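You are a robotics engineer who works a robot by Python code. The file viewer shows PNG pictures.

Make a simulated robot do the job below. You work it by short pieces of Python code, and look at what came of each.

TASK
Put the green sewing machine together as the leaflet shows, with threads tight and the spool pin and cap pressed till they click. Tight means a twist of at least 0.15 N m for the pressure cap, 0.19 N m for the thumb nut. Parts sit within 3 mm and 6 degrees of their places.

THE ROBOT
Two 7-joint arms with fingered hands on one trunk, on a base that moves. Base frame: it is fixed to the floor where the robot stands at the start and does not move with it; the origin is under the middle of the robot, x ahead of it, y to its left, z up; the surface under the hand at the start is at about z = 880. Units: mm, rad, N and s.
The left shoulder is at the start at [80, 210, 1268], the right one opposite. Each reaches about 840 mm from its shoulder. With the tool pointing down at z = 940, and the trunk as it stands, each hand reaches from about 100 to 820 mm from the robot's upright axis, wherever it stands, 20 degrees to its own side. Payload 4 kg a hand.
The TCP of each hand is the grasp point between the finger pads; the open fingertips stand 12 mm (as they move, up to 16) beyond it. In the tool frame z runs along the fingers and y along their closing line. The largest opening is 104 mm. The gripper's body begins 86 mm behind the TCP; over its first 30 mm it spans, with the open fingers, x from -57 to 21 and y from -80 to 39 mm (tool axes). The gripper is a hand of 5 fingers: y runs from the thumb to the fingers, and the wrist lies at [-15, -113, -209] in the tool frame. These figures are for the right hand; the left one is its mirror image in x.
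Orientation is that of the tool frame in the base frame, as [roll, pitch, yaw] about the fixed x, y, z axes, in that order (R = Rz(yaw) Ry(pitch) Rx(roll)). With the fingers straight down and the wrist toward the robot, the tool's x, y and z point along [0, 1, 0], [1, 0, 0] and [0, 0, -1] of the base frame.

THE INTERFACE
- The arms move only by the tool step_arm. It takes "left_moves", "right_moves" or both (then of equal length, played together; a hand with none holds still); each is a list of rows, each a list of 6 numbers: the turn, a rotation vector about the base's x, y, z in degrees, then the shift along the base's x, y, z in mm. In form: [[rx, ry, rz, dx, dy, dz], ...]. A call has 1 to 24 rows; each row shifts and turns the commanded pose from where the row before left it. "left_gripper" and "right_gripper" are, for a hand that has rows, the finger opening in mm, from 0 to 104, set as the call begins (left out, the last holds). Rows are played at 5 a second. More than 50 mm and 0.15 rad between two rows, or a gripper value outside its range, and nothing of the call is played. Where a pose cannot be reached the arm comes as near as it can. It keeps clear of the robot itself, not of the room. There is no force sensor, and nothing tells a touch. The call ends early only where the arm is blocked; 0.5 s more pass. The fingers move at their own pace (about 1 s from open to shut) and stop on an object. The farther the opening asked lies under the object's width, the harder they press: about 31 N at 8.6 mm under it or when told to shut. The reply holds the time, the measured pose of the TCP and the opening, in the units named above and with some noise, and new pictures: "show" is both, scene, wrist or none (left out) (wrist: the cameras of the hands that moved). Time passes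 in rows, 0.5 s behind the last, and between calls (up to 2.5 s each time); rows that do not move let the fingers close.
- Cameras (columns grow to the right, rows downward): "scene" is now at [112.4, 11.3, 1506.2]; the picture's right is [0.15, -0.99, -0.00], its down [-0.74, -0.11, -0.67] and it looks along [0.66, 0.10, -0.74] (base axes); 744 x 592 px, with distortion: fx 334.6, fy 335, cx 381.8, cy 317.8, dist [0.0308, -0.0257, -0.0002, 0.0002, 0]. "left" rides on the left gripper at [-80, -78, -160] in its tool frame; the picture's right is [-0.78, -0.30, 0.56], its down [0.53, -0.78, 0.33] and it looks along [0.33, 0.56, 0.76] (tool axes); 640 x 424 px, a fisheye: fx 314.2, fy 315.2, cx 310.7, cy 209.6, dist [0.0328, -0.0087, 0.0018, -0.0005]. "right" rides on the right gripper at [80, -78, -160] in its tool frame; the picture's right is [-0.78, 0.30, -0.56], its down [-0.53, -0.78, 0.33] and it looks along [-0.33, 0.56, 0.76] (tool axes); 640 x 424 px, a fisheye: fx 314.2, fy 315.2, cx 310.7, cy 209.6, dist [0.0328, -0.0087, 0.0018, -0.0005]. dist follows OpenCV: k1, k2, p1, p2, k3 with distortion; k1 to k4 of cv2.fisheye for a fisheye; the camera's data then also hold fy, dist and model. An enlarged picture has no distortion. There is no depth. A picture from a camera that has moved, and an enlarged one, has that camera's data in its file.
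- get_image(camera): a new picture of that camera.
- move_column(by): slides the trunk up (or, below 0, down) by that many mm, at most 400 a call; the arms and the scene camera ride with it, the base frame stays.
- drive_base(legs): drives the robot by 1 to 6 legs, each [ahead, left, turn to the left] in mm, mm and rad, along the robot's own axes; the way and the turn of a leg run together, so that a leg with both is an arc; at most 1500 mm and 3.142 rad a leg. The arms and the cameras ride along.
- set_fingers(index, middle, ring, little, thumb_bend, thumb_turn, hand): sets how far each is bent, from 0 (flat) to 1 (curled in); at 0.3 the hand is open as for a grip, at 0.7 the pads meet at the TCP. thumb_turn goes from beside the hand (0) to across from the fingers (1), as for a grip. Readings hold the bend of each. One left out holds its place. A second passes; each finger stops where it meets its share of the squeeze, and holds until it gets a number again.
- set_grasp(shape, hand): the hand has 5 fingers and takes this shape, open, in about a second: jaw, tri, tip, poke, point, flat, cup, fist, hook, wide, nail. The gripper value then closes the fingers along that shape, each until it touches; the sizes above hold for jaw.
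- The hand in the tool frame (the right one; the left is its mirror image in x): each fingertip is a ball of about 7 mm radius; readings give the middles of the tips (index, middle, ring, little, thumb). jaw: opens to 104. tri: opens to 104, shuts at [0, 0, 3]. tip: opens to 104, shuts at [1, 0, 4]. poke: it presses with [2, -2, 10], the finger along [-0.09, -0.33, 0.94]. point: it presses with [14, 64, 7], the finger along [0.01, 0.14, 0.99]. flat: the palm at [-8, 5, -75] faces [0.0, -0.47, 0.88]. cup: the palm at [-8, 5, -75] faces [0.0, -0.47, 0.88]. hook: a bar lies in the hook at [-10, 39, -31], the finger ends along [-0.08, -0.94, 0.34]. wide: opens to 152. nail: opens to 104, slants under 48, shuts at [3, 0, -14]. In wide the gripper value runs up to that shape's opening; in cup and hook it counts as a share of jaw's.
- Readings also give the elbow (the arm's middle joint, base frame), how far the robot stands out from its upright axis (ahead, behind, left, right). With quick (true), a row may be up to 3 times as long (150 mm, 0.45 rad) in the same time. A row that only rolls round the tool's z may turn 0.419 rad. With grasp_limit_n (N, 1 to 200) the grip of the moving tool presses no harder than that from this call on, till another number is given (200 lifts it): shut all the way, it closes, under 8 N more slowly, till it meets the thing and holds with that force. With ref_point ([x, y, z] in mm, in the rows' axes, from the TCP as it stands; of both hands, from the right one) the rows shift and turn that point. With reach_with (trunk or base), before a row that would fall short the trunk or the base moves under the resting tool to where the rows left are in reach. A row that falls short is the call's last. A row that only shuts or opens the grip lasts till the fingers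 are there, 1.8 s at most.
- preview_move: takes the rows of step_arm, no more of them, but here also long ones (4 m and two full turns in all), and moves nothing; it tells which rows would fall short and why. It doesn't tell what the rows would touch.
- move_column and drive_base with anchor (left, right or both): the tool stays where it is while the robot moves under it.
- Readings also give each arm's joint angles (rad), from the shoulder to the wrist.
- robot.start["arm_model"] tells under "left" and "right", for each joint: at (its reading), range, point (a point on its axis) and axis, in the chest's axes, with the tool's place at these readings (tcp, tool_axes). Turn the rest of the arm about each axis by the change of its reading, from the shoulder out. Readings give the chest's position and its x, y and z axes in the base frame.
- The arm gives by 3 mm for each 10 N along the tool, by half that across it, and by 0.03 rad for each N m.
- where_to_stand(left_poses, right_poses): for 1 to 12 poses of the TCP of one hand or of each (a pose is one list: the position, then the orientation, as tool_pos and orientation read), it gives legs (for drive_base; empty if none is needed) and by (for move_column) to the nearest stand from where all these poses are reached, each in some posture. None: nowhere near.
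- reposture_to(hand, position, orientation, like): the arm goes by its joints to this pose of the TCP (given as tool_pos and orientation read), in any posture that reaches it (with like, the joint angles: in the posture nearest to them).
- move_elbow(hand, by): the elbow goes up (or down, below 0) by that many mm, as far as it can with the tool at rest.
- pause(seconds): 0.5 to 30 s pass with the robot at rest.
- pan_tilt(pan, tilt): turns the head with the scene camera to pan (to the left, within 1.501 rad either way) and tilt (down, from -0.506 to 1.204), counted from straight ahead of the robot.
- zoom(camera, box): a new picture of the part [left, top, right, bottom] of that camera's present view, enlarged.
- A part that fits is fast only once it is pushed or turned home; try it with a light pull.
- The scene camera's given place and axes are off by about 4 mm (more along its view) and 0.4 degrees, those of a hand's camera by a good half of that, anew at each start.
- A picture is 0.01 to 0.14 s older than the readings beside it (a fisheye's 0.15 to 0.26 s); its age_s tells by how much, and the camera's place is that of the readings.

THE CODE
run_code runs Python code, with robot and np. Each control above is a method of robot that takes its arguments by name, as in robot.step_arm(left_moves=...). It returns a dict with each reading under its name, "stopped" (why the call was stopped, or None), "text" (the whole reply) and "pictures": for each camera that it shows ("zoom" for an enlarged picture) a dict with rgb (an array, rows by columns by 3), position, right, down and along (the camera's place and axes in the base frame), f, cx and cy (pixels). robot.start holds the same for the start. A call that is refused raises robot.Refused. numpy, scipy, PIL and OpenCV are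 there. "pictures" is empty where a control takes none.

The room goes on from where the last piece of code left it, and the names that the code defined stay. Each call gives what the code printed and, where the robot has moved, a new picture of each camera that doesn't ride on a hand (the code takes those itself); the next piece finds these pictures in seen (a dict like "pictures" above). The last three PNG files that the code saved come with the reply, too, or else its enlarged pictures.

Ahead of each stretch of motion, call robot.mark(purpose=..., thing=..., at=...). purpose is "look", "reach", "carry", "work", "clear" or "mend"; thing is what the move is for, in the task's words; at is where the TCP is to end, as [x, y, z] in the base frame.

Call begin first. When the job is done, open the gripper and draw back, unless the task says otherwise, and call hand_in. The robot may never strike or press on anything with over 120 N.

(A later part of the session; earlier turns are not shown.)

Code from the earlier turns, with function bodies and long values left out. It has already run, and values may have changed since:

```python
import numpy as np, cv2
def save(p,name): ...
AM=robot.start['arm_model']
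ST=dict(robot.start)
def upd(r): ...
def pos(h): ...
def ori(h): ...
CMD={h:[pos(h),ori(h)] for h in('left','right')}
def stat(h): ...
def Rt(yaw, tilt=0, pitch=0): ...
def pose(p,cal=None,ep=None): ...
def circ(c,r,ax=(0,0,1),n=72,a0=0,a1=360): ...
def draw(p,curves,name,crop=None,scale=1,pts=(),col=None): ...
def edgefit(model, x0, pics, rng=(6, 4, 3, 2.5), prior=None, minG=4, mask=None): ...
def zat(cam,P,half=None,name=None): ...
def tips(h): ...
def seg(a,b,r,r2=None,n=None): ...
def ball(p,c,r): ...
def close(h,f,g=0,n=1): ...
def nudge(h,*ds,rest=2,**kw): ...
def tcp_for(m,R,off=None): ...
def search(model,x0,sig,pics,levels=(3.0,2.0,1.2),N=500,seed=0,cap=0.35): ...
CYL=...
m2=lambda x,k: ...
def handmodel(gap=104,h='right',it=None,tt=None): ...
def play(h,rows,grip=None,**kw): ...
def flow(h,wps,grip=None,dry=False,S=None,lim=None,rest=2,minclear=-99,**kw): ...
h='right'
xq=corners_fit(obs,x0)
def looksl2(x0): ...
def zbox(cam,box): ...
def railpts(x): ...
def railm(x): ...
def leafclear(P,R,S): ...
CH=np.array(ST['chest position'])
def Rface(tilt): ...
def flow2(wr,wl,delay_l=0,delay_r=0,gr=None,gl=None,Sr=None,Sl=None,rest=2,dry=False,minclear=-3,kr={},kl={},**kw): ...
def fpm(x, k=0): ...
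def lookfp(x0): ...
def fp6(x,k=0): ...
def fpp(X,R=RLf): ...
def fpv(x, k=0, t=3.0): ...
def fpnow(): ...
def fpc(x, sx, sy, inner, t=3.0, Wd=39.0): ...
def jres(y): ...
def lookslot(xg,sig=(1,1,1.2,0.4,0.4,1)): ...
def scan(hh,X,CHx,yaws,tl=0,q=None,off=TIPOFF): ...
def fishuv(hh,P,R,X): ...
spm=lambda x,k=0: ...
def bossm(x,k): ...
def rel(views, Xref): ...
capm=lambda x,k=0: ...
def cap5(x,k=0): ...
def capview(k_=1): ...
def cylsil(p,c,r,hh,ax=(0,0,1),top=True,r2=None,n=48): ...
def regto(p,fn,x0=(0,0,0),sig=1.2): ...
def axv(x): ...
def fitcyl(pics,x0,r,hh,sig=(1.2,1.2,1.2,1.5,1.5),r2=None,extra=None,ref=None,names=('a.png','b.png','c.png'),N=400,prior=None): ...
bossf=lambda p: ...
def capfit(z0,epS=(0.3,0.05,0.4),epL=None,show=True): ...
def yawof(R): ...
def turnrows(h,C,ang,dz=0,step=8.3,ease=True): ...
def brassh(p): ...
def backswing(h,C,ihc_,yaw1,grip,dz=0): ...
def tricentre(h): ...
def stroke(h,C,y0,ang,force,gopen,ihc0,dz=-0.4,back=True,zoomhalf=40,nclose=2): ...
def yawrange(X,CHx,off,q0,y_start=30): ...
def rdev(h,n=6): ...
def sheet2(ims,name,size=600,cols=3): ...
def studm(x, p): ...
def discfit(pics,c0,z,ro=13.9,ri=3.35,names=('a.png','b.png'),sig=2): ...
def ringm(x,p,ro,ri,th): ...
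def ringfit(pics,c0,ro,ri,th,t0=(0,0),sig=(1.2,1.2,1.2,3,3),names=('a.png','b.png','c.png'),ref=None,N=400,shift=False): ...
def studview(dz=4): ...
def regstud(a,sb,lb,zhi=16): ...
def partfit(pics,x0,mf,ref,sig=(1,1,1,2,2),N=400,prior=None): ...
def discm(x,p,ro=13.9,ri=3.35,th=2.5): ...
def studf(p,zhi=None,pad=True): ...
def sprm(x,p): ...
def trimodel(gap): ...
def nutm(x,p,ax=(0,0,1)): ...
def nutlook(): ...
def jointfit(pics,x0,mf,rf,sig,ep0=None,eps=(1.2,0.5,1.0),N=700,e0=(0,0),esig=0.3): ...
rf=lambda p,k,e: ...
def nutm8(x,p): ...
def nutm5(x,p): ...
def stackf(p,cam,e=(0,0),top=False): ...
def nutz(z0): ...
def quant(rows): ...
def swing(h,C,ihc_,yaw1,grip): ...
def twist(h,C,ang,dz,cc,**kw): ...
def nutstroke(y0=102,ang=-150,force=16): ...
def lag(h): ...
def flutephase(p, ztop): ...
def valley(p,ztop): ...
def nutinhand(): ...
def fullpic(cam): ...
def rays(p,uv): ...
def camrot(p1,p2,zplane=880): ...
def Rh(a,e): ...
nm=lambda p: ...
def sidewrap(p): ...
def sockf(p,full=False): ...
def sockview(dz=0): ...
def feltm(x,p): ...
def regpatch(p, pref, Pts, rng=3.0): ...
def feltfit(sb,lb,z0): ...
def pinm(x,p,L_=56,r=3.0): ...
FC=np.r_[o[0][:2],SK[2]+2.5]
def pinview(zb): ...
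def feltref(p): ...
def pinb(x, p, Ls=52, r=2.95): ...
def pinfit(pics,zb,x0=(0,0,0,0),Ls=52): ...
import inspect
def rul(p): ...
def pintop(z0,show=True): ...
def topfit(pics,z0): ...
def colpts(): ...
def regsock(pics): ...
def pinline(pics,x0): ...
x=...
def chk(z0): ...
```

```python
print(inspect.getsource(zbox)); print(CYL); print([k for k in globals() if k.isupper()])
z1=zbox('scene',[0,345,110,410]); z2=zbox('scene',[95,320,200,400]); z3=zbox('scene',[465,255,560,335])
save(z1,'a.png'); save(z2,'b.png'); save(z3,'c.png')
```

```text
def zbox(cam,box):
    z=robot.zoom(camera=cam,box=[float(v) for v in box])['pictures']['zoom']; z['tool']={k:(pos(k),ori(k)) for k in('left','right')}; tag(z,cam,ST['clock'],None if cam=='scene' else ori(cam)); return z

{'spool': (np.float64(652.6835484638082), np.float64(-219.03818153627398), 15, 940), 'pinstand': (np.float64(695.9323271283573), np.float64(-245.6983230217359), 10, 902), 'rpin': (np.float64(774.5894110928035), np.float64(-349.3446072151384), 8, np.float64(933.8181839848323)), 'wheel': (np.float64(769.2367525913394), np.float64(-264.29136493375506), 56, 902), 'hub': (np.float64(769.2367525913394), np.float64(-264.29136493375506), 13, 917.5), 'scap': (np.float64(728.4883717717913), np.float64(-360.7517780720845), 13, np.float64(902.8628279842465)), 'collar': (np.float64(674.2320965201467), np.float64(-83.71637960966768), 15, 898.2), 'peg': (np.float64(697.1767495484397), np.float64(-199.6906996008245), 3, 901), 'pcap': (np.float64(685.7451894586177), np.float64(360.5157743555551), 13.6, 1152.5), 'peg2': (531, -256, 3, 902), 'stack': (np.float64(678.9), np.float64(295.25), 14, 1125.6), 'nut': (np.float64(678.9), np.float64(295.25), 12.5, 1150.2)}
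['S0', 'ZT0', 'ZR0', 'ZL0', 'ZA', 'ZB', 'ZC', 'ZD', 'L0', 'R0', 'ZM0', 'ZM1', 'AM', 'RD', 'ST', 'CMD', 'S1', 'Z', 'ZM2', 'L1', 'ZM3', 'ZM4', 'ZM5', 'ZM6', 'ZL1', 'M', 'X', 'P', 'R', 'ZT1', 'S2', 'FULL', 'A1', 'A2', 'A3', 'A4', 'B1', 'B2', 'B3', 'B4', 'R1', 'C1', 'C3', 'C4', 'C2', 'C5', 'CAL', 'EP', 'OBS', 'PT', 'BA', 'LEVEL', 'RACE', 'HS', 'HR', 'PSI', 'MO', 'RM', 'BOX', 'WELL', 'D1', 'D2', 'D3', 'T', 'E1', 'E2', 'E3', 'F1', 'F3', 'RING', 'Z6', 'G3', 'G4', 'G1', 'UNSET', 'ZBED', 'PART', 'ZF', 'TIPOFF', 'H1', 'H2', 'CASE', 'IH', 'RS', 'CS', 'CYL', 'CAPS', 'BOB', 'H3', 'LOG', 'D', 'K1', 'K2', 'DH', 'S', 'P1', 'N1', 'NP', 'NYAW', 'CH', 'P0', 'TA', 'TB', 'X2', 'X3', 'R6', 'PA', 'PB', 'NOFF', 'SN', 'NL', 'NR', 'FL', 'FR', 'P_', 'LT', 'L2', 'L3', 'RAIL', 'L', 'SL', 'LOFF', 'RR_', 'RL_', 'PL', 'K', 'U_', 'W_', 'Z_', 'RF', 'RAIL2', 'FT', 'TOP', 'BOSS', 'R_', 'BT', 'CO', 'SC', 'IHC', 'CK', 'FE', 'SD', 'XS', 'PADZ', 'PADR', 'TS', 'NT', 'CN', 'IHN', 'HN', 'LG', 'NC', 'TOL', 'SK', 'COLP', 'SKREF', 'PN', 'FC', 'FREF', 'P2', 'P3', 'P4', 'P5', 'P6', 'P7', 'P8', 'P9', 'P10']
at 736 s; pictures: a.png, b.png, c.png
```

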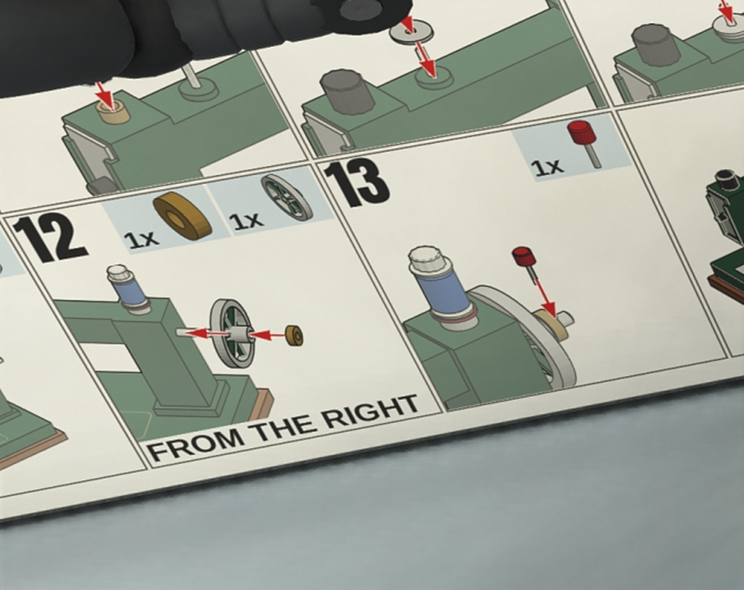

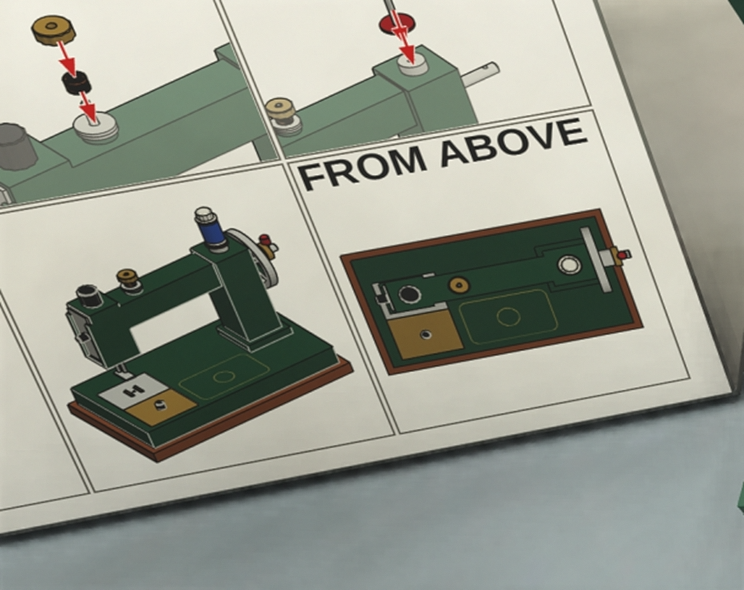

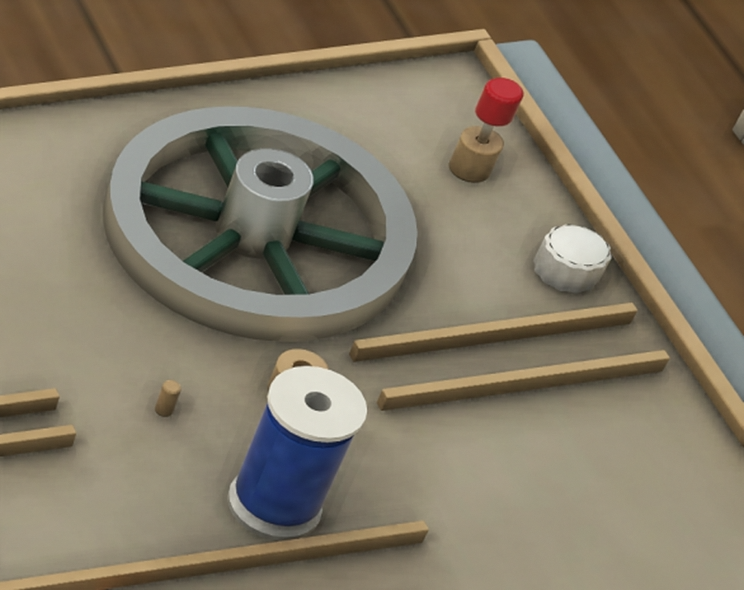

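```python
q0=np.array(ST['right_joint angles']); print(q0,np.array(AM[h]['range']).T)
TOFF=np.array([-0.4,-1,4.])
yaws=list(range(-20,121,10))
for n,X in (('spool',(652.7,-219,930)),('overpin',(663.5,149.6,1240)),('onpin',(663.5,149.6,1175)),('cap',(728.5,-360.8,897)),('wheel',(769.2,-264.3,912)),('collar',(674.2,-83.7,897)),('rpin',(774.6,-349.3,928))):
    print(n,scan(h,np.array(X,float),CH,yaws[::-1],0,q0,TOFF))
z=zat('scene',[652.7,-219,915],half=20)
def spoolm(x,p,hh=50,ro=14.5): 
    c=np.array(x[:3]); ax=axv(x[3:5]) if len(x)>3 else np.array([0,0,1.]); s=cylsil(p,c,ro,2.2,ax); b=cylsil(p,c-ax*(hh-2.2),ro,2.2,ax,top=False); bd=cylsil(p,c-ax*4,13.0,hh-8,ax,top=False)
    return [s[0],circ(c,3.9,ax,n=24),s[1],b[1],bd[2],bd[3]]
draw(z,spoolm([652.7,-219,940],z),'a.png')
```

```text
[ 0.41  1.59 -1.13  1.23  1.72 -1.36 -0.39] [[-1.87 -1.15 -2.57  0.03 -2.86 -2.01 -3.  ]
 [ 1.87  2.16  2.57  2.57  2.86  2.01  3.  ]]
spool 120:X0.01/3 110:ok0.04/3 100:ok0.24/5 90:ok0.32/5 80:ok0.41/5 70:ok0.49/5 60:ok0.57/5 50:ok0.63/5 40:ok0.69/5 30:ok0.73/5 20:ok0.73/0 10:ok0.73/0 0:ok0.74/0 -10:ok0.75/5 -20:ok0.71/5
overpin 120:ok0.12/5 110:ok0.25/1 100:ok0.23/1 90:ok0.20/1 80:ok0.16/1 70:ok0.11/1 60:ok0.05/1 50:ok0.01/1 40:ok0.01/1 30:ok0.01/1 20:ok0.01/1 10:ok0.01/1 0:ok0.01/1 -10:ok0.01/1 -20:ok0.01/1
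onpin 120:ok0.22/5 110:ok0.36/5 100:ok0.42/1 90:ok0.41/1 80:ok0.39/1 70:ok0.35/1 60:ok0.29/1 50:ok0.23/1 40:ok0.15/1 30:ok0.09/1 20:ok0.02/1 10:ok0.01/1 0:ok0.01/1 -10:ok0.01/1 -20:ok0.01/1
cap 120:X0.01/3 110:X0.01/3 100:X0.01/3 90:X0.01/3 80:X0.01/3 70:X0.01/3 60:X0.01/3 50:X0.01/3 40:X0.01/3 30:X0.01/3 20:ok0.10/3 10:ok0.38/3 0:ok0.54/3 -10:ok0.65/3 -20:ok0.72/3
wheel 120:X0.01/3 110:X0.01/3 100:X0.01/3 90:X0.01/3 80:X0.01/3 70:X0.01/3 60:X0.01/3 50:X0.01/3 40:X0.01/3 30:ok0.27/3 20:ok0.48/3 10:ok0.62/3 0:ok0.72/3 -10:ok0.79/3 -20:ok0.83/3
collar 120:ok0.23/3 110:ok0.34/5 100:ok0.43/5 90:ok0.52/5 80:ok0.61/5 70:ok0.69/5 60:ok0.75/5 50:ok0.80/5 40:ok0.83/5 30:ok0.85/5 20:ok0.85/5 10:ok0.84/5 0:ok0.80/5 -10:ok0.75/5 -20:ok0.68/5
rpin 120:X0.01/3 110:X0.01/3 100:X0.01/3 90:X0.01/3 80:X0.01/3 70:X0.01/3 60:X0.01/3 50:X0.01/3 40:X0.01/3 30:X0.01/3 20:X0.01/3 10:ok0.01/3 0:ok0.29/3 -10:ok0.43/3 -20:ok0.52/3
at 736 s; pictures: a.png
```

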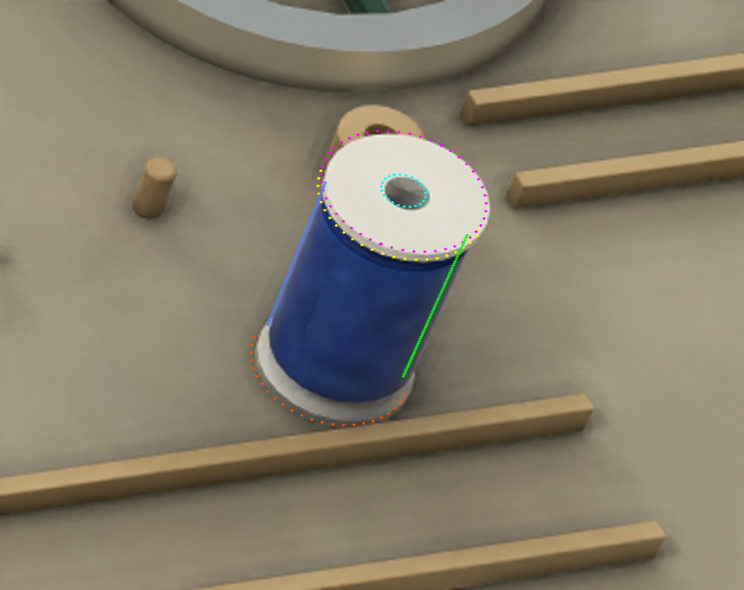

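```python
PINT=np.array([663.45,149.55,FC[2]+59.7]); CYL['felt']=(FC[0],FC[1]+0.6,16,FC[2])
robot.mark(purpose='clear',thing='spool pin',at=[665,150,1215])
r=play(h,[[0,0,0,0,0,-1.5]],grip=34,grasp_limit_n=200); stat(h)
CYL['spin']=(PINT[0],PINT[1],3,PINT[2])
R80=Rt(80,0); SP=np.array([652.5,-219.5,940.])
robot.mark(purpose='reach',thing='blue spool',at=[652,-219,985])
flow(h,[(CMD[h][0]+[0,0,42],None),((660,20,1215),R80),((654,-190,1060),R80),(tcp_for(SP+[0,0,42],R80,TOFF),R80)],S=handmodel(34),rest=0)
upd(robot.set_grasp(shape='tri',hand='right')); stat(h)
a=zat('right',SP-[0,0,15],half=60); sb=zat('scene',SP-[0,0,15],half=24)
sheet2([draw(p_,spoolm(SP,p_),None) for p_ in (a,sb)],'a.png',size=700)
```

```text
right t 736.7 pos [ 663.8  151.2 1183.8] dev [-1.47  1.57 -0.33] rot dev [-0.17 -0.09 -0.11] gap 5.6
rows 15 near {} | every row is in reach
right t 740.9 pos [ 651.8 -217.   987.1] dev [-0.48  1.45  1.1 ] rot dev [ 0.03 -0.01 -0.46] gap 34.6
elbow [347.6, -279.6, 1168.8] [0.922, 1.267, -1.154, 0.78, 1.71, -1.642, -1.569]
right t 741.8 pos [ 651.9 -216.9  987.1] dev [-0.38  1.55  1.1 ] rot dev [ 0.03 -0.01 -0.46] gap 95.9
at 742 s; pictures: scene, a.png
```

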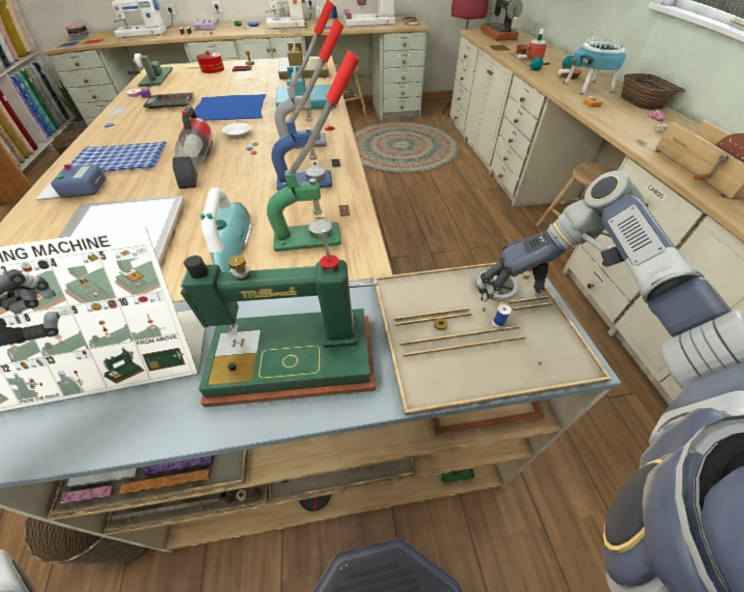

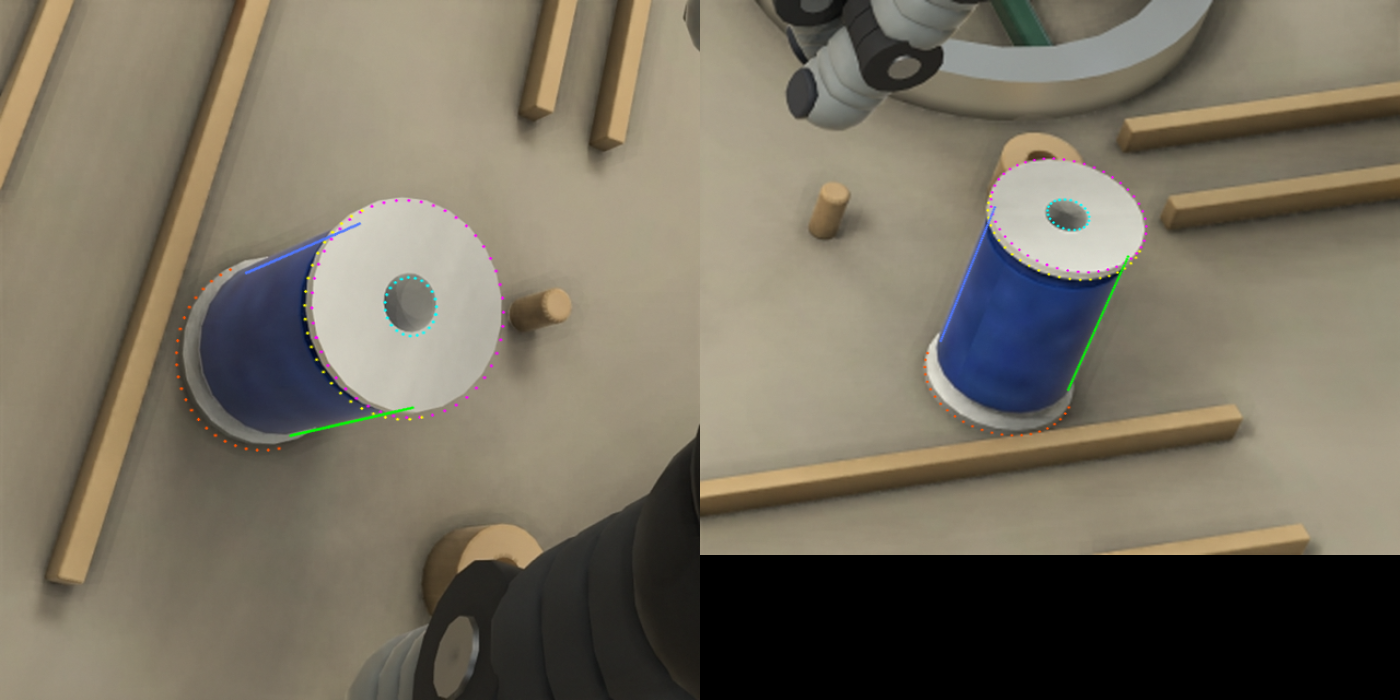

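```python
def spm(x,k,pics): return spoolm(x[:3],pics[k],x[3],x[4])
m=lambda x,k:spm(x,k,(a,sb))
x=search(m,[*SP,49,14.2],[1,1,1,1,0.2],[a,sb],N=400); x=edgefit(m,x,[a,sb],rng=(3,2)); SPX=x
sp_,lp_=zat('scene',FC+[0,0,30],half=34),zat('left',FC+[0,0,30],half=32)
for p_,s_ in zip((sp_,lp_),(0.9,2.0)): regto(p_,feltref,sig=s_)
def pinm(x,p): 
    s=cylsil(p,FC+np.array(x[:3])-[0,0,0.7],2.95,50,axv(x[3:5])); return [s[0] if pose(p)[0][2]>1300 else circ(FC+np.array(x[:3]),2.3,n=16)]+[np.linspace(q[0],q[-1],40) for q in s[2:]]
m2=lambda x,k:pinm(x,(sp_,lp_)[k]); xq=search(m2,[0,0,59.7,0,0],[.7,.7,.7,.5,.5],[sp_,lp_],N=300); xq=edgefit(m2,xq,[sp_,lp_],rng=(2,1.5))
sheet2([draw(p_,m(x,k),None) for k,p_ in enumerate((a,sb))]+[draw(p_,m2(xq,k)+feltref(p_),None) for k,p_ in enumerate((sp_,lp_))],'a.png',size=700,cols=2)
```

```text
search [ 652.28 -218.94  939.92   51.35   14.38] 413.2
Traceback (most recent call last):
  File "code359", line 3, in <module>
    x=search(m,[*SP,49,14.2],[1,1,1,1,0.2],[a,sb],N=400); x=edgefit(m,x,[a,sb],rng=(3,2)); SPX=x
                                                            ~~~~~~~^^^^^^^^^^^^^^^^^^^^^^
  File "code19", line 74, in edgefit
    s=least_squares(f,x,loss='cauchy',f_scale=0.7); x=s.x
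  File "code19", line 71, in f
    res=[((pj(pics[k],ms[k][j])-q)*nn).sum(1)[ok] for k,j,q,nn,ok in T]
           ~~~~~~~~~~~~~~~~~~~~^~
ValueError: operands could not be broadcast together with shapes (64,2) (65,2)
at 742 s; pictures: none, as the robot has not moved
```

```python
def spoolm(x,p,hh=50,ro=14.3,rb=13.0):
    c=np.array(x[:3]); ax=axv(x[3:5]) if len(x)>3 else np.array([0,0,1.]); s=cylsil(p,c,ro,2.2,ax); b=cylsil(p,c-ax*(hh-2.2),ro,2.2,ax,top=False); bd=cylsil(p,c-ax*6,rb,hh-14,ax,top=False)
    o=[s[0],s[1],b[1],b[0],np.linspace(bd[2][0],bd[2][-1],36),np.linspace(bd[3][0],bd[3][-1],36)]
    if (pose(p)[0]-c)@ax>60: o.append(circ(c,3.8,ax,n=24))
    return o
m=lambda x,k:spoolm(x[:3],(a,sb)[k],x[3],x[4],x[5])
x=search(m,[*SP,50,14.3,13],[1,1,1,1,0.2,0.2],[a,sb],N=400); x=edgefit(m,x,[a,sb],rng=(3,2)); SPX=x
sp_,lp_=zat('scene',FC+[0,0,30],half=34),zat('left',FC+[0,0,30],half=32)
for p_,s_ in zip((sp_,lp_),(0.9,2.0)): regto(p_,feltref,sig=s_)
def pinm(x,p): 
    s=cylsil(p,FC+np.array(x[:3])-[0,0,0.7],2.95,50,axv(x[3:5])); return [s[0] if pose(p)[0][2]>1300 else circ(FC+np.array(x[:3]),2.3,n=16)]+[np.linspace(q[0],q[-1],40) for q in s[2:]]
m2=lambda x,k:pinm(x,(sp_,lp_)[k]); xq=search(m2,[0,0,59.7,0,0],[.7,.7,.7,.5,.5],[sp_,lp_],N=300); xq=edgefit(m2,xq,[sp_,lp_],rng=(2,1.5))
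sheet2([draw(p_,m(x,k),None) for k,p_ in enumerate((a,sb))]+[draw(p_,m2(xq,k)+feltref(p_),None) for k,p_ in enumerate((sp_,lp_))],'a.png',size=700,cols=2)
```

```text
search [ 652.28 -218.9   939.97   49.73   14.3    13.17] 376.0
fit [ 652.28 -218.98  940.07   50.14   14.31   13.23] med res 0.3 n 400
search [0.55 0.46] 89.6
fit [0.58 0.53] med res 0.28 n 91
search [-0.91 -0.77] 66.9
fit [-0.97 -0.75] med res 0.48 n 78
search [ 0.47  0.4  60.61  0.72  0.14] 188.4
fit [ 0.15  0.38 60.78  0.18  0.18] med res 0.21 n 208
at 742 s; pictures: a.png
```

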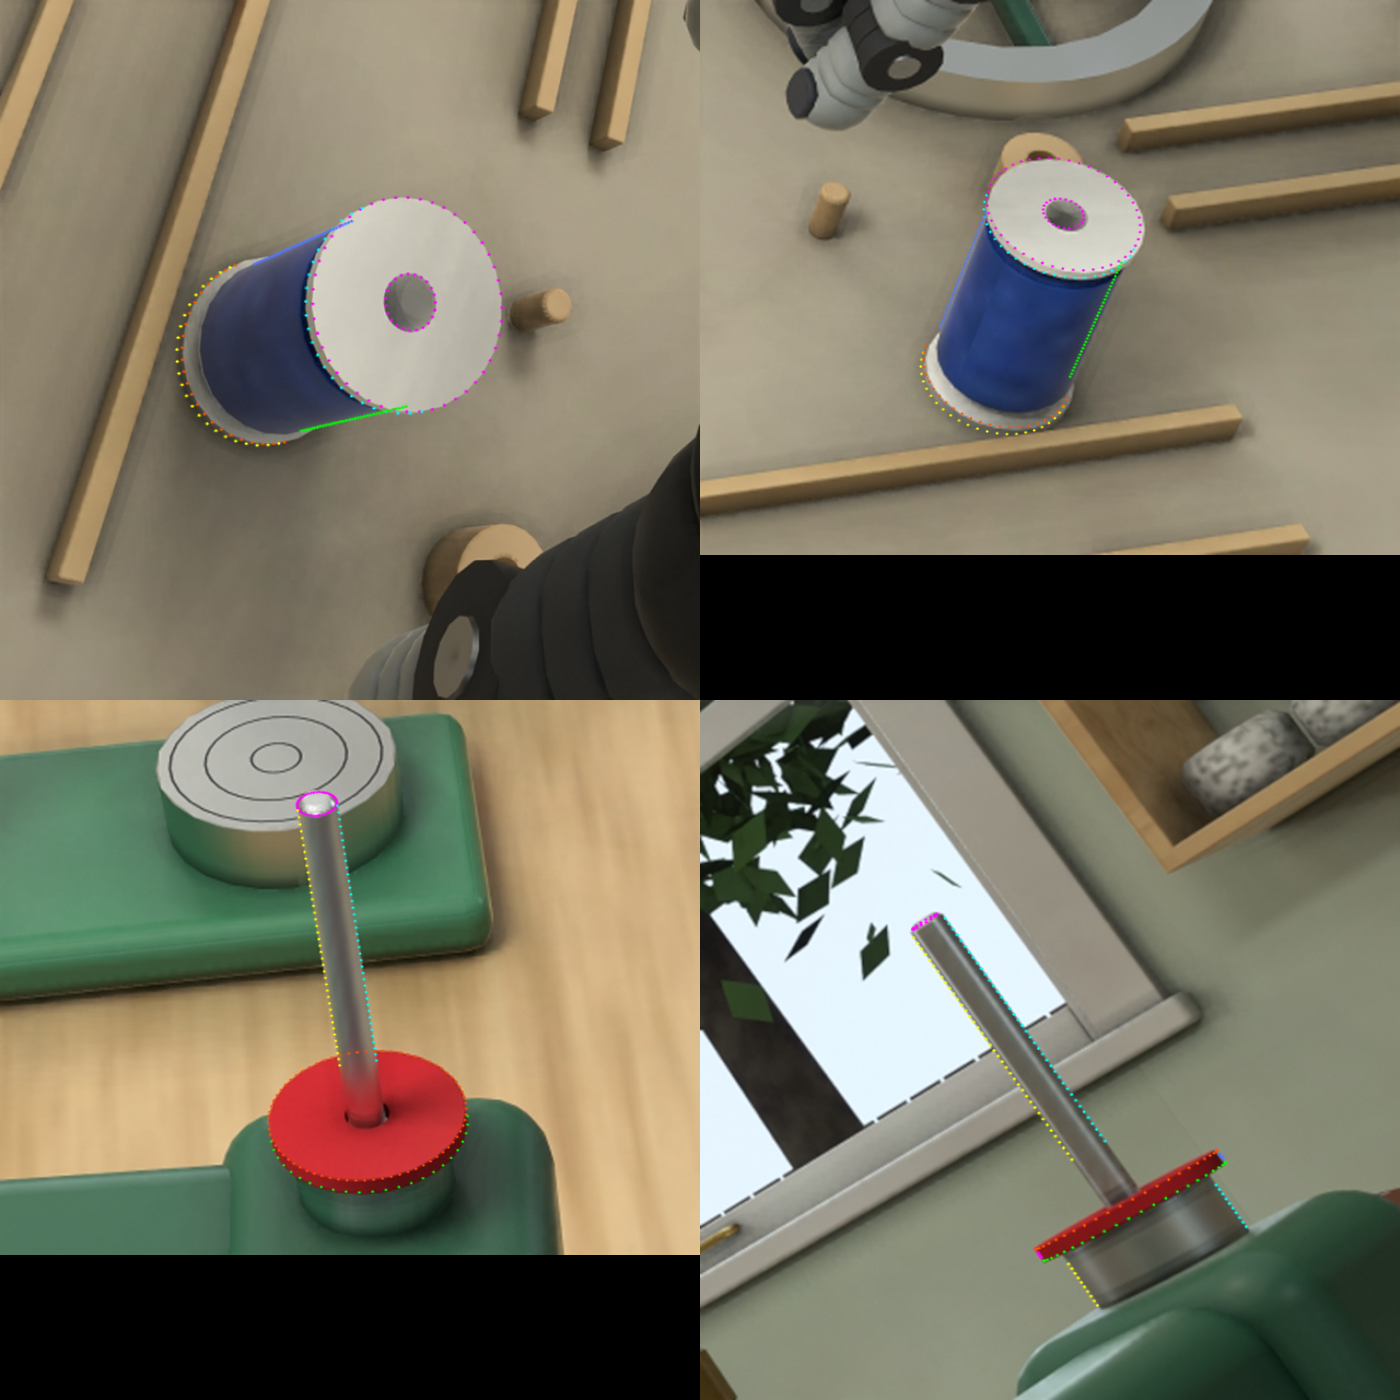

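```python
SP=SPX[:3].copy(); PINT=FC+[0.15,0.38+0.0,60.7]
robot.mark(purpose='reach',thing='blue spool',at=[652,-218,933])
dev=pos(h)-CMD[h][0]; CYL.pop('spool')
flow(h,[(tcp_for(SP-[0,0,11],R80,TOFF)-dev*[1,1,1],R80)],grip=46,S=trimodel(46),lim=200,rest=3,v=14,v0=6,v1=5,acc=4)
def triview(C,half=60,sh=24,mf=None):
    a=zat('right',C,half=half); sb=zat('scene',C,half=sh); T=tips(h)[[0,1,4]]
    sheet2([draw(p_,[ball(p_,t_,7) for t_ in T]+(mf(p_) if mf else []),None) for p_ in (a,sb)],'a.png',size=700); return a,sb
a,sb=triview(SP-[0,0,15],mf=lambda p:spoolm(SP,p,49)); print(ST['right_fingertips'],ori(h).T@(SP-pos(h)))
```

```text
rows 6 near {} | every row is in reach
right t 744.0 pos [ 653.  -218.   932.3] dev [0.56 1.47 0.33] rot dev [ 0.03 -0.01 -0.46] gap 46.3
elbow [349.9, -271.6, 1149.8] [0.897, 1.199, -1.192, 0.696, 1.693, -1.569, -1.669]
[[8.8, 30.0, 3.8], [-9.2, 30.1, 4.5], [-24.9, -7.4, -54.9], [-35.8, -8.4, -61.6], [0.2, -31.2, 3.1]] [ 0.53 -1.09 -7.77]
at 744 s; pictures: scene, a.png
```

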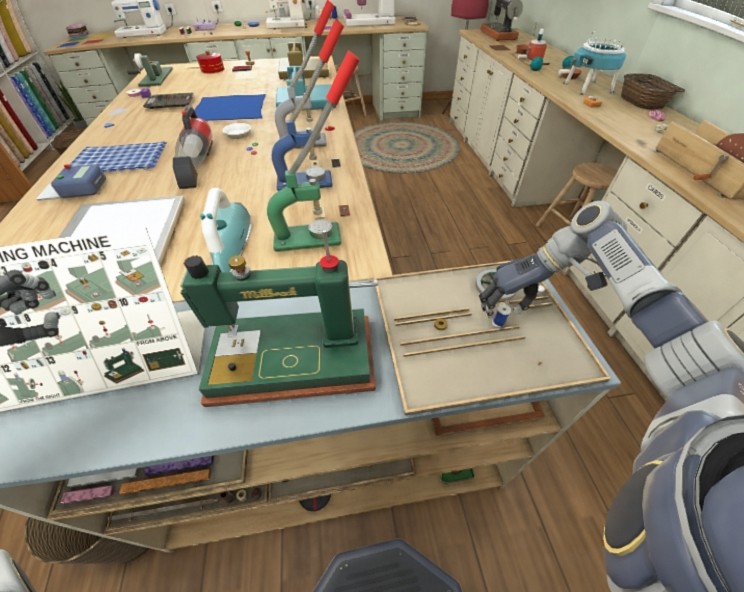

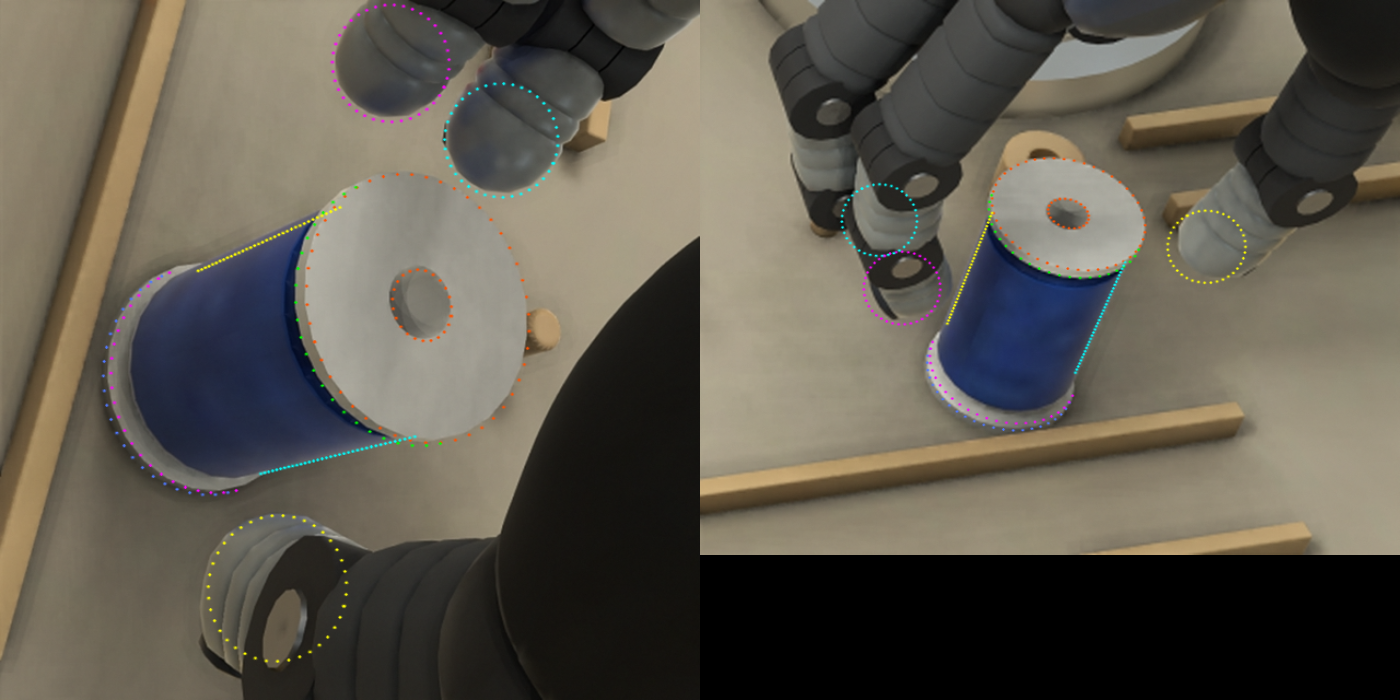

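```python
close(h,7,n=3); print(tricentre(h))
a=zat('right',SP-[0,0,15],half=60); sb=zat('scene',SP-[0,0,15],half=24)
m=lambda x,k:spoolm(x,(a,sb)[k],48.6,14.3,13.2)
x=search(m,[*SP,0,0],[1,1,0.5,1.5,1.5],[a,sb],N=400); x=edgefit(m,x,[a,sb],rng=(3,2))
sheet2([draw(p_,m(x,k),None) for k,p_ in enumerate((a,sb))],'a.png',size=700); print(ori(h).T@(x[:3]-pos(h)))
```

```text
right t 745.9 pos [ 653.  -218.1  932.5] dev [0.56 1.37 0.53] rot dev [ 0.03 -0.01 -0.46] gap 20.8
tips [8.6, 16.9, 4.6] [0.2, -20.1, 2.9] mid [ 648.38 -218.87  928.75]
(array([ 0.41, -0.69]), np.float64(19.407443437886197))
search [ 650.77 -219.47  940.05    0.51    0.13] 288.8
fit [ 650.76 -219.39  940.19    0.49    0.33] med res 0.54 n 358
[ 1.97 -1.67 -7.69]
at 746 s; pictures: scene, a.png
```

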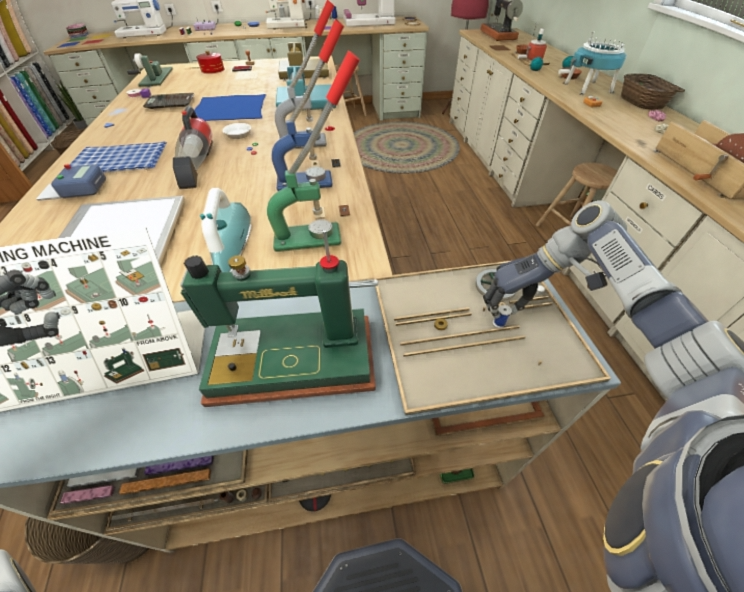

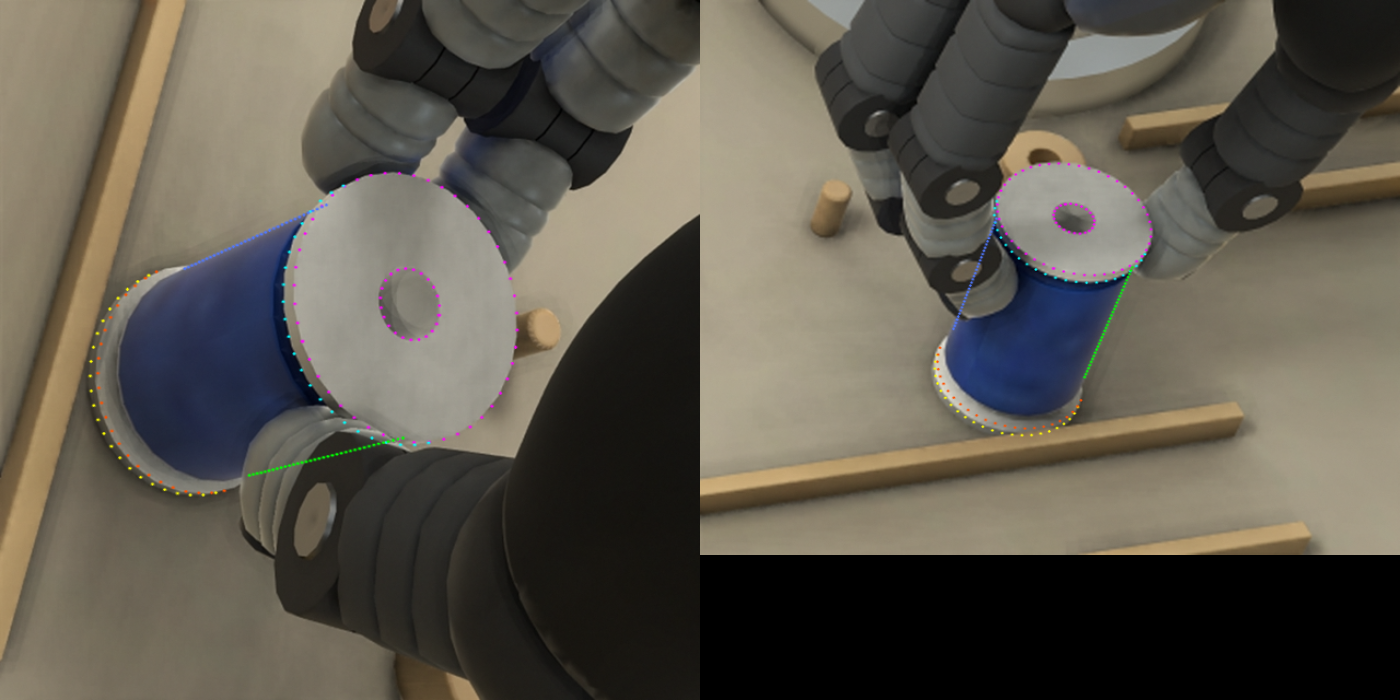

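```python
IHS=np.array([1.5,-1.2,-7.7]); SS=np.vstack([trimodel(22),seg([1.5,-1.2,5],[1.5,-1.2,27],14.5)])
robot.mark(purpose='carry',thing='blue spool',at=[664,150,1176])
Pt=PINT+[0,0,7+48.6]-R80@IHS-[0.3,1.3,1.0]
flow(h,[(CMD[h][0]+[0,0,60],None),((657,-60,1200),None),(Pt+[-1,-75,14],None),(Pt,None)],S=SS,rest=3)
def pinref(p): return pinm([0.15,0.38,60.7,0.18,0.18],p)[1:]+feltref(p)
def spview(zt):
    c=PINT+[0,0,zt]
    return zat('right',c-[0,0,35],half=85),zat('scene',c-[0,0,54],half=44),zat('left',c-[0,0,54],half=40)
a,sb,lb=spview(55.6)
x0=np.r_[pos(h)+ori(h)@IHS,0.4,0.3]
sheet2([draw(p_,spoolm(x0,p_,48.6)+pinref(p_),None) for p_ in (a,sb,lb)],'a.png',size=640)
```

```text
rows 16 near {'d3': (3.4, [1, -1, 27], 0)} | every row is in reach
right t 750.4 pos [ 666.7  147.  1240.9] dev [ 1.77 -1.95 -0.41] rot dev [-0.03  0.01 -0.46] gap 22.1
elbow [467.8, -153.4, 1304.7] [0.312, 1.724, -1.079, 1.014, 1.826, -1.541, -0.59]
at 750 s; pictures: scene, a.png
```

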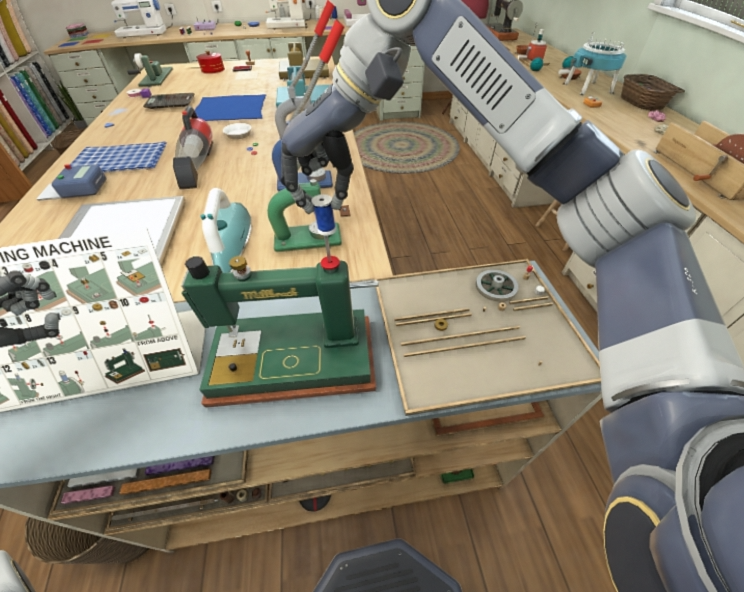

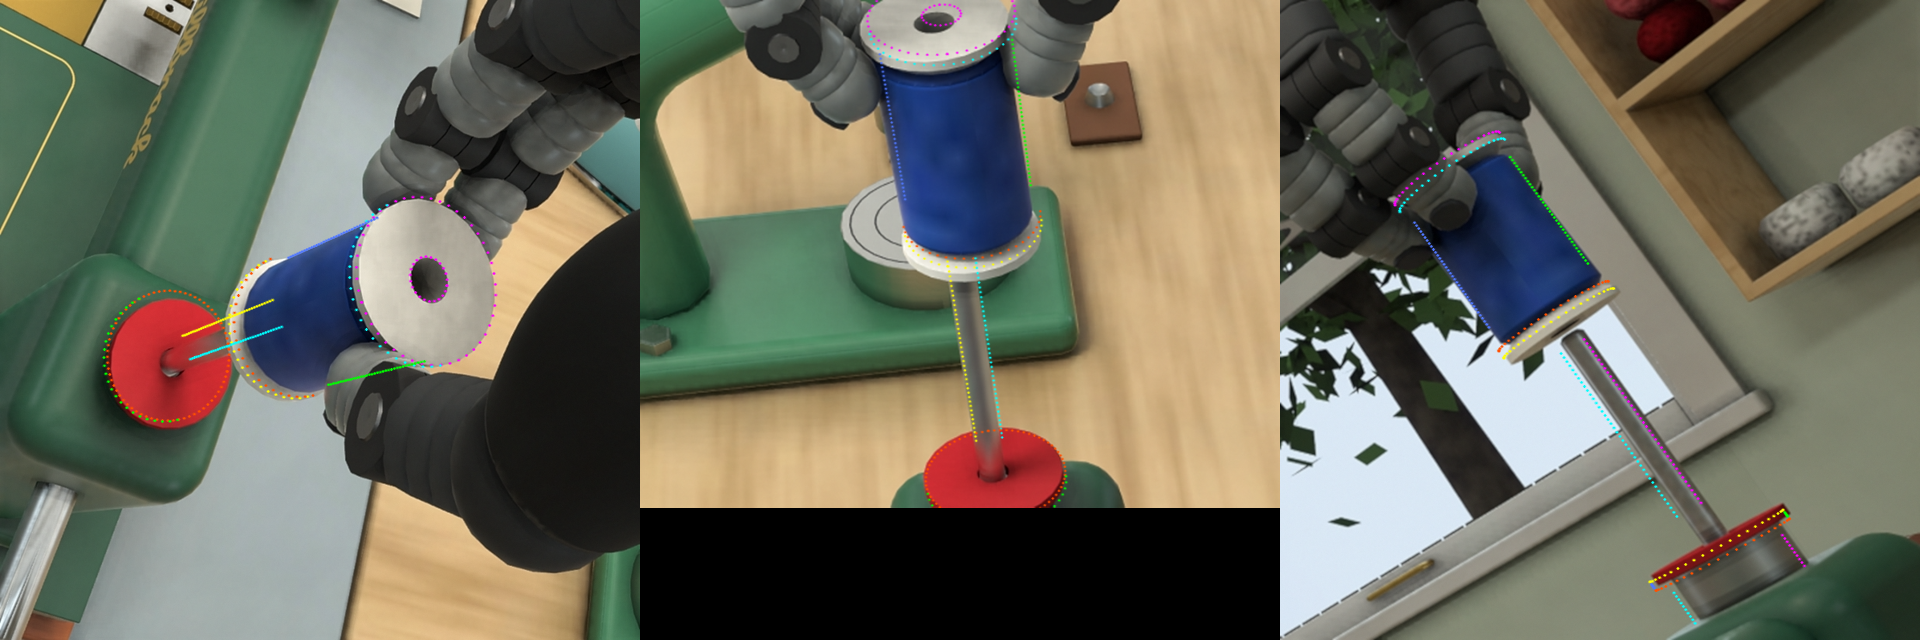

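```python
def pinref(p,top=20):
    s=cylsil(p,FC+[0.05,0.3,top],2.95,top-4); o=[np.linspace(q[0],q[-1],30) for q in s[2:]]
    return o+([circ(FC,16,n=72)] if pose(p)[0][2]>FC[2]+60 else feltref(p))
def spfit(pics,x0,tops=(16,42,58),hh=48.6):
    for p_,s_,t_ in zip(pics,(2.0,0.7,2.0),tops): regto(p_,lambda p:pinref(p,t_),sig=s_)
    m=lambda x,k:spoolm(x[:5],pics[k],x[5],14.3,13.2)
    x=search(m,np.r_[x0,hh],[1.5,1.5,1.5,1.5,1.5,0.3],pics,N=500); x=edgefit(m,x,pics,rng=(3,2))
    sheet2([draw(p_,m(x,k)+pinref(p_,tops[k]),None) for k,p_ in enumerate(pics)],'a.png',size=640)
    foot=x[:3]-axv(x[3:5])*x[5]; print('foot-pin top',foot-PINT,'lean',x[3:5]); return x
xs=spfit([a,sb,lb],x0-[0,0,1.5,0,0])
```

```text
search [-2.1   0.61] 99.1
fit [-2.08  0.22] med res 0.27 n 114
search [0.43 0.95] 105.0
fit [0.43 0.66] med res 0.24 n 110
search [-1.02  0.99] 120.8
fit [-1.07  1.02] med res 0.29 n 133
search [ 664.81  147.74 1246.72    0.1     1.15   48.81] 365.8
fit [ 664.57  147.52 1247.15   -0.91    1.22   49.47] med res 0.65 n 332
foot-pin top [ 1.81 -2.86  3.29] lean [-0.91  1.22]
at 750 s; pictures: a.png
```

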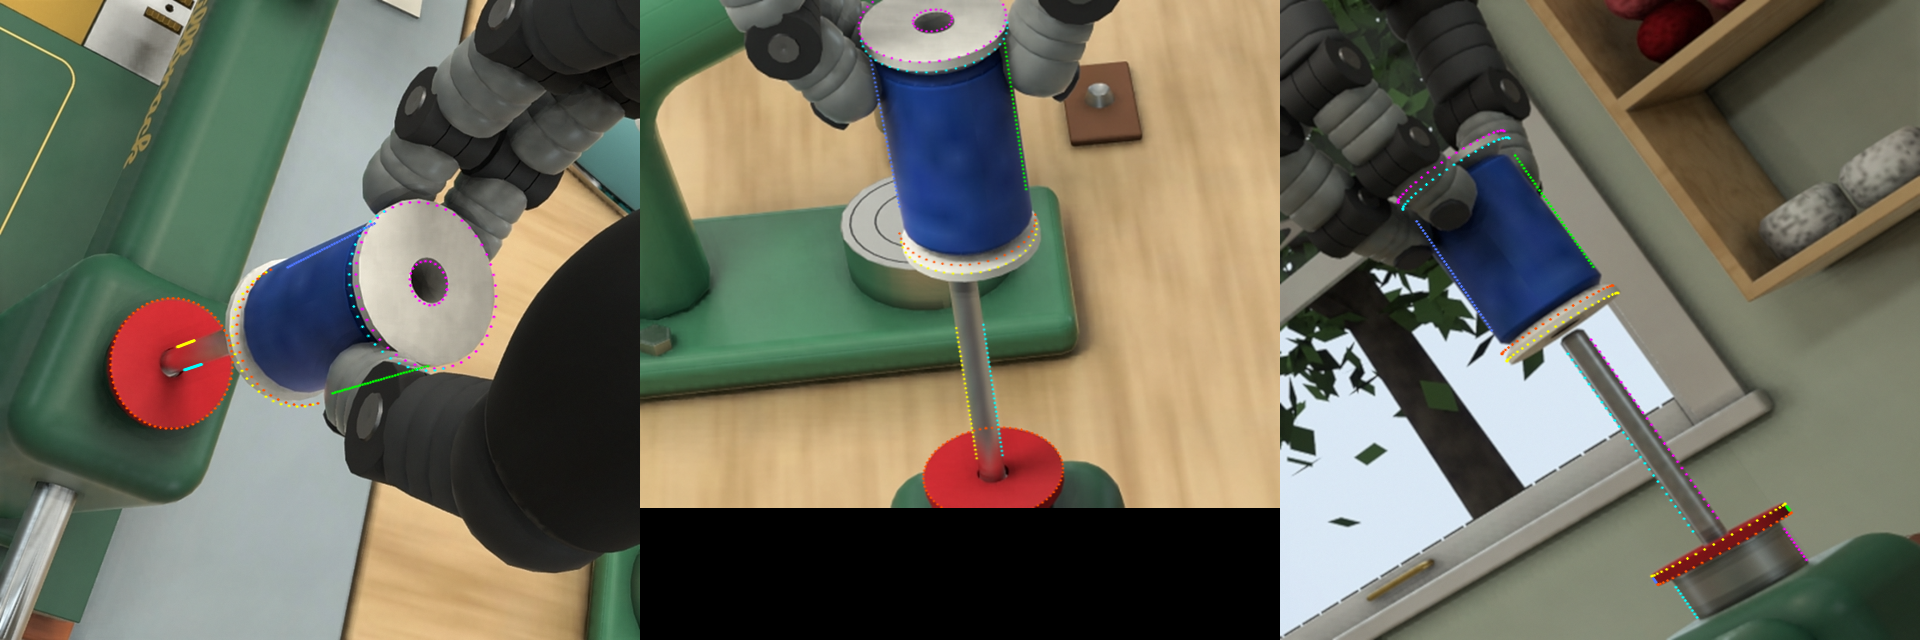

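```python
def pinref2(p):
    z1=58 if pose(p)[0][2]<1300 else 46
    s=cylsil(p,FC+[0.15,0.38,z1],2.95,30); o=[np.linspace(q[0],q[-1],30) for q in s[2:]]
    return o+([circ(PINT,2.3,n=16)] if pose(p)[0][2]<1300 else [circ(FC,16,n=72)])
def spfit2(x0,dz=18):
    pics=zat('scene',PINT+[0,0,-4],half=44),zat('left',PINT+[0,0,dz],half=27)
    for p_,s_ in zip(pics,(0.7,1.5)): regto(p_,pinref2,sig=s_)
    def m(x,k):
        o=spoolm(x[:5],pics[k],x[5],14.3,13.2)
        if k==1: c=x[:3]-axv(x[3:5])*x[5]; o=o[2:]+[circ(c,14.3,axv(x[3:5]),n=48),circ(c,3.8,axv(x[3:5]),n=20)]
        return o
    x=search(m,np.r_[x0,50],[1.2,1.2,1.2,1.2,1.2,0.3],pics,N=500); x=edgefit(m,x,pics,rng=(3,2))
    sheet2([draw(p_,m(x,k)+pinref2(p_),None) for k,p_ in enumerate(pics)],'a.png',size=850)
    foot=x[:3]-axv(x[3:5])*x[5]; print('foot-pin top',foot-PINT,'lean',x[3:5]); return x
xs=spfit2(xs[:5]+[0.7,0,0,0.5,0])
```

```text
search [0.39 0.45] 120.9
fit [0.38 0.63] med res 0.28 n 127
search [-1.23  4.12] 71.5
fit [-1.13  4.4 ] med res 0.17 n 76
search [ 666.41  147.24 1245.4     1.75    1.09   50.11] 300.1
fit [ 666.39  147.29 1245.48    1.75    1.16   50.11] med res 0.48 n 318
foot-pin top [ 1.32 -3.04  0.99] lean [1.75 1.16]
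at 750 s; pictures: a.png
```

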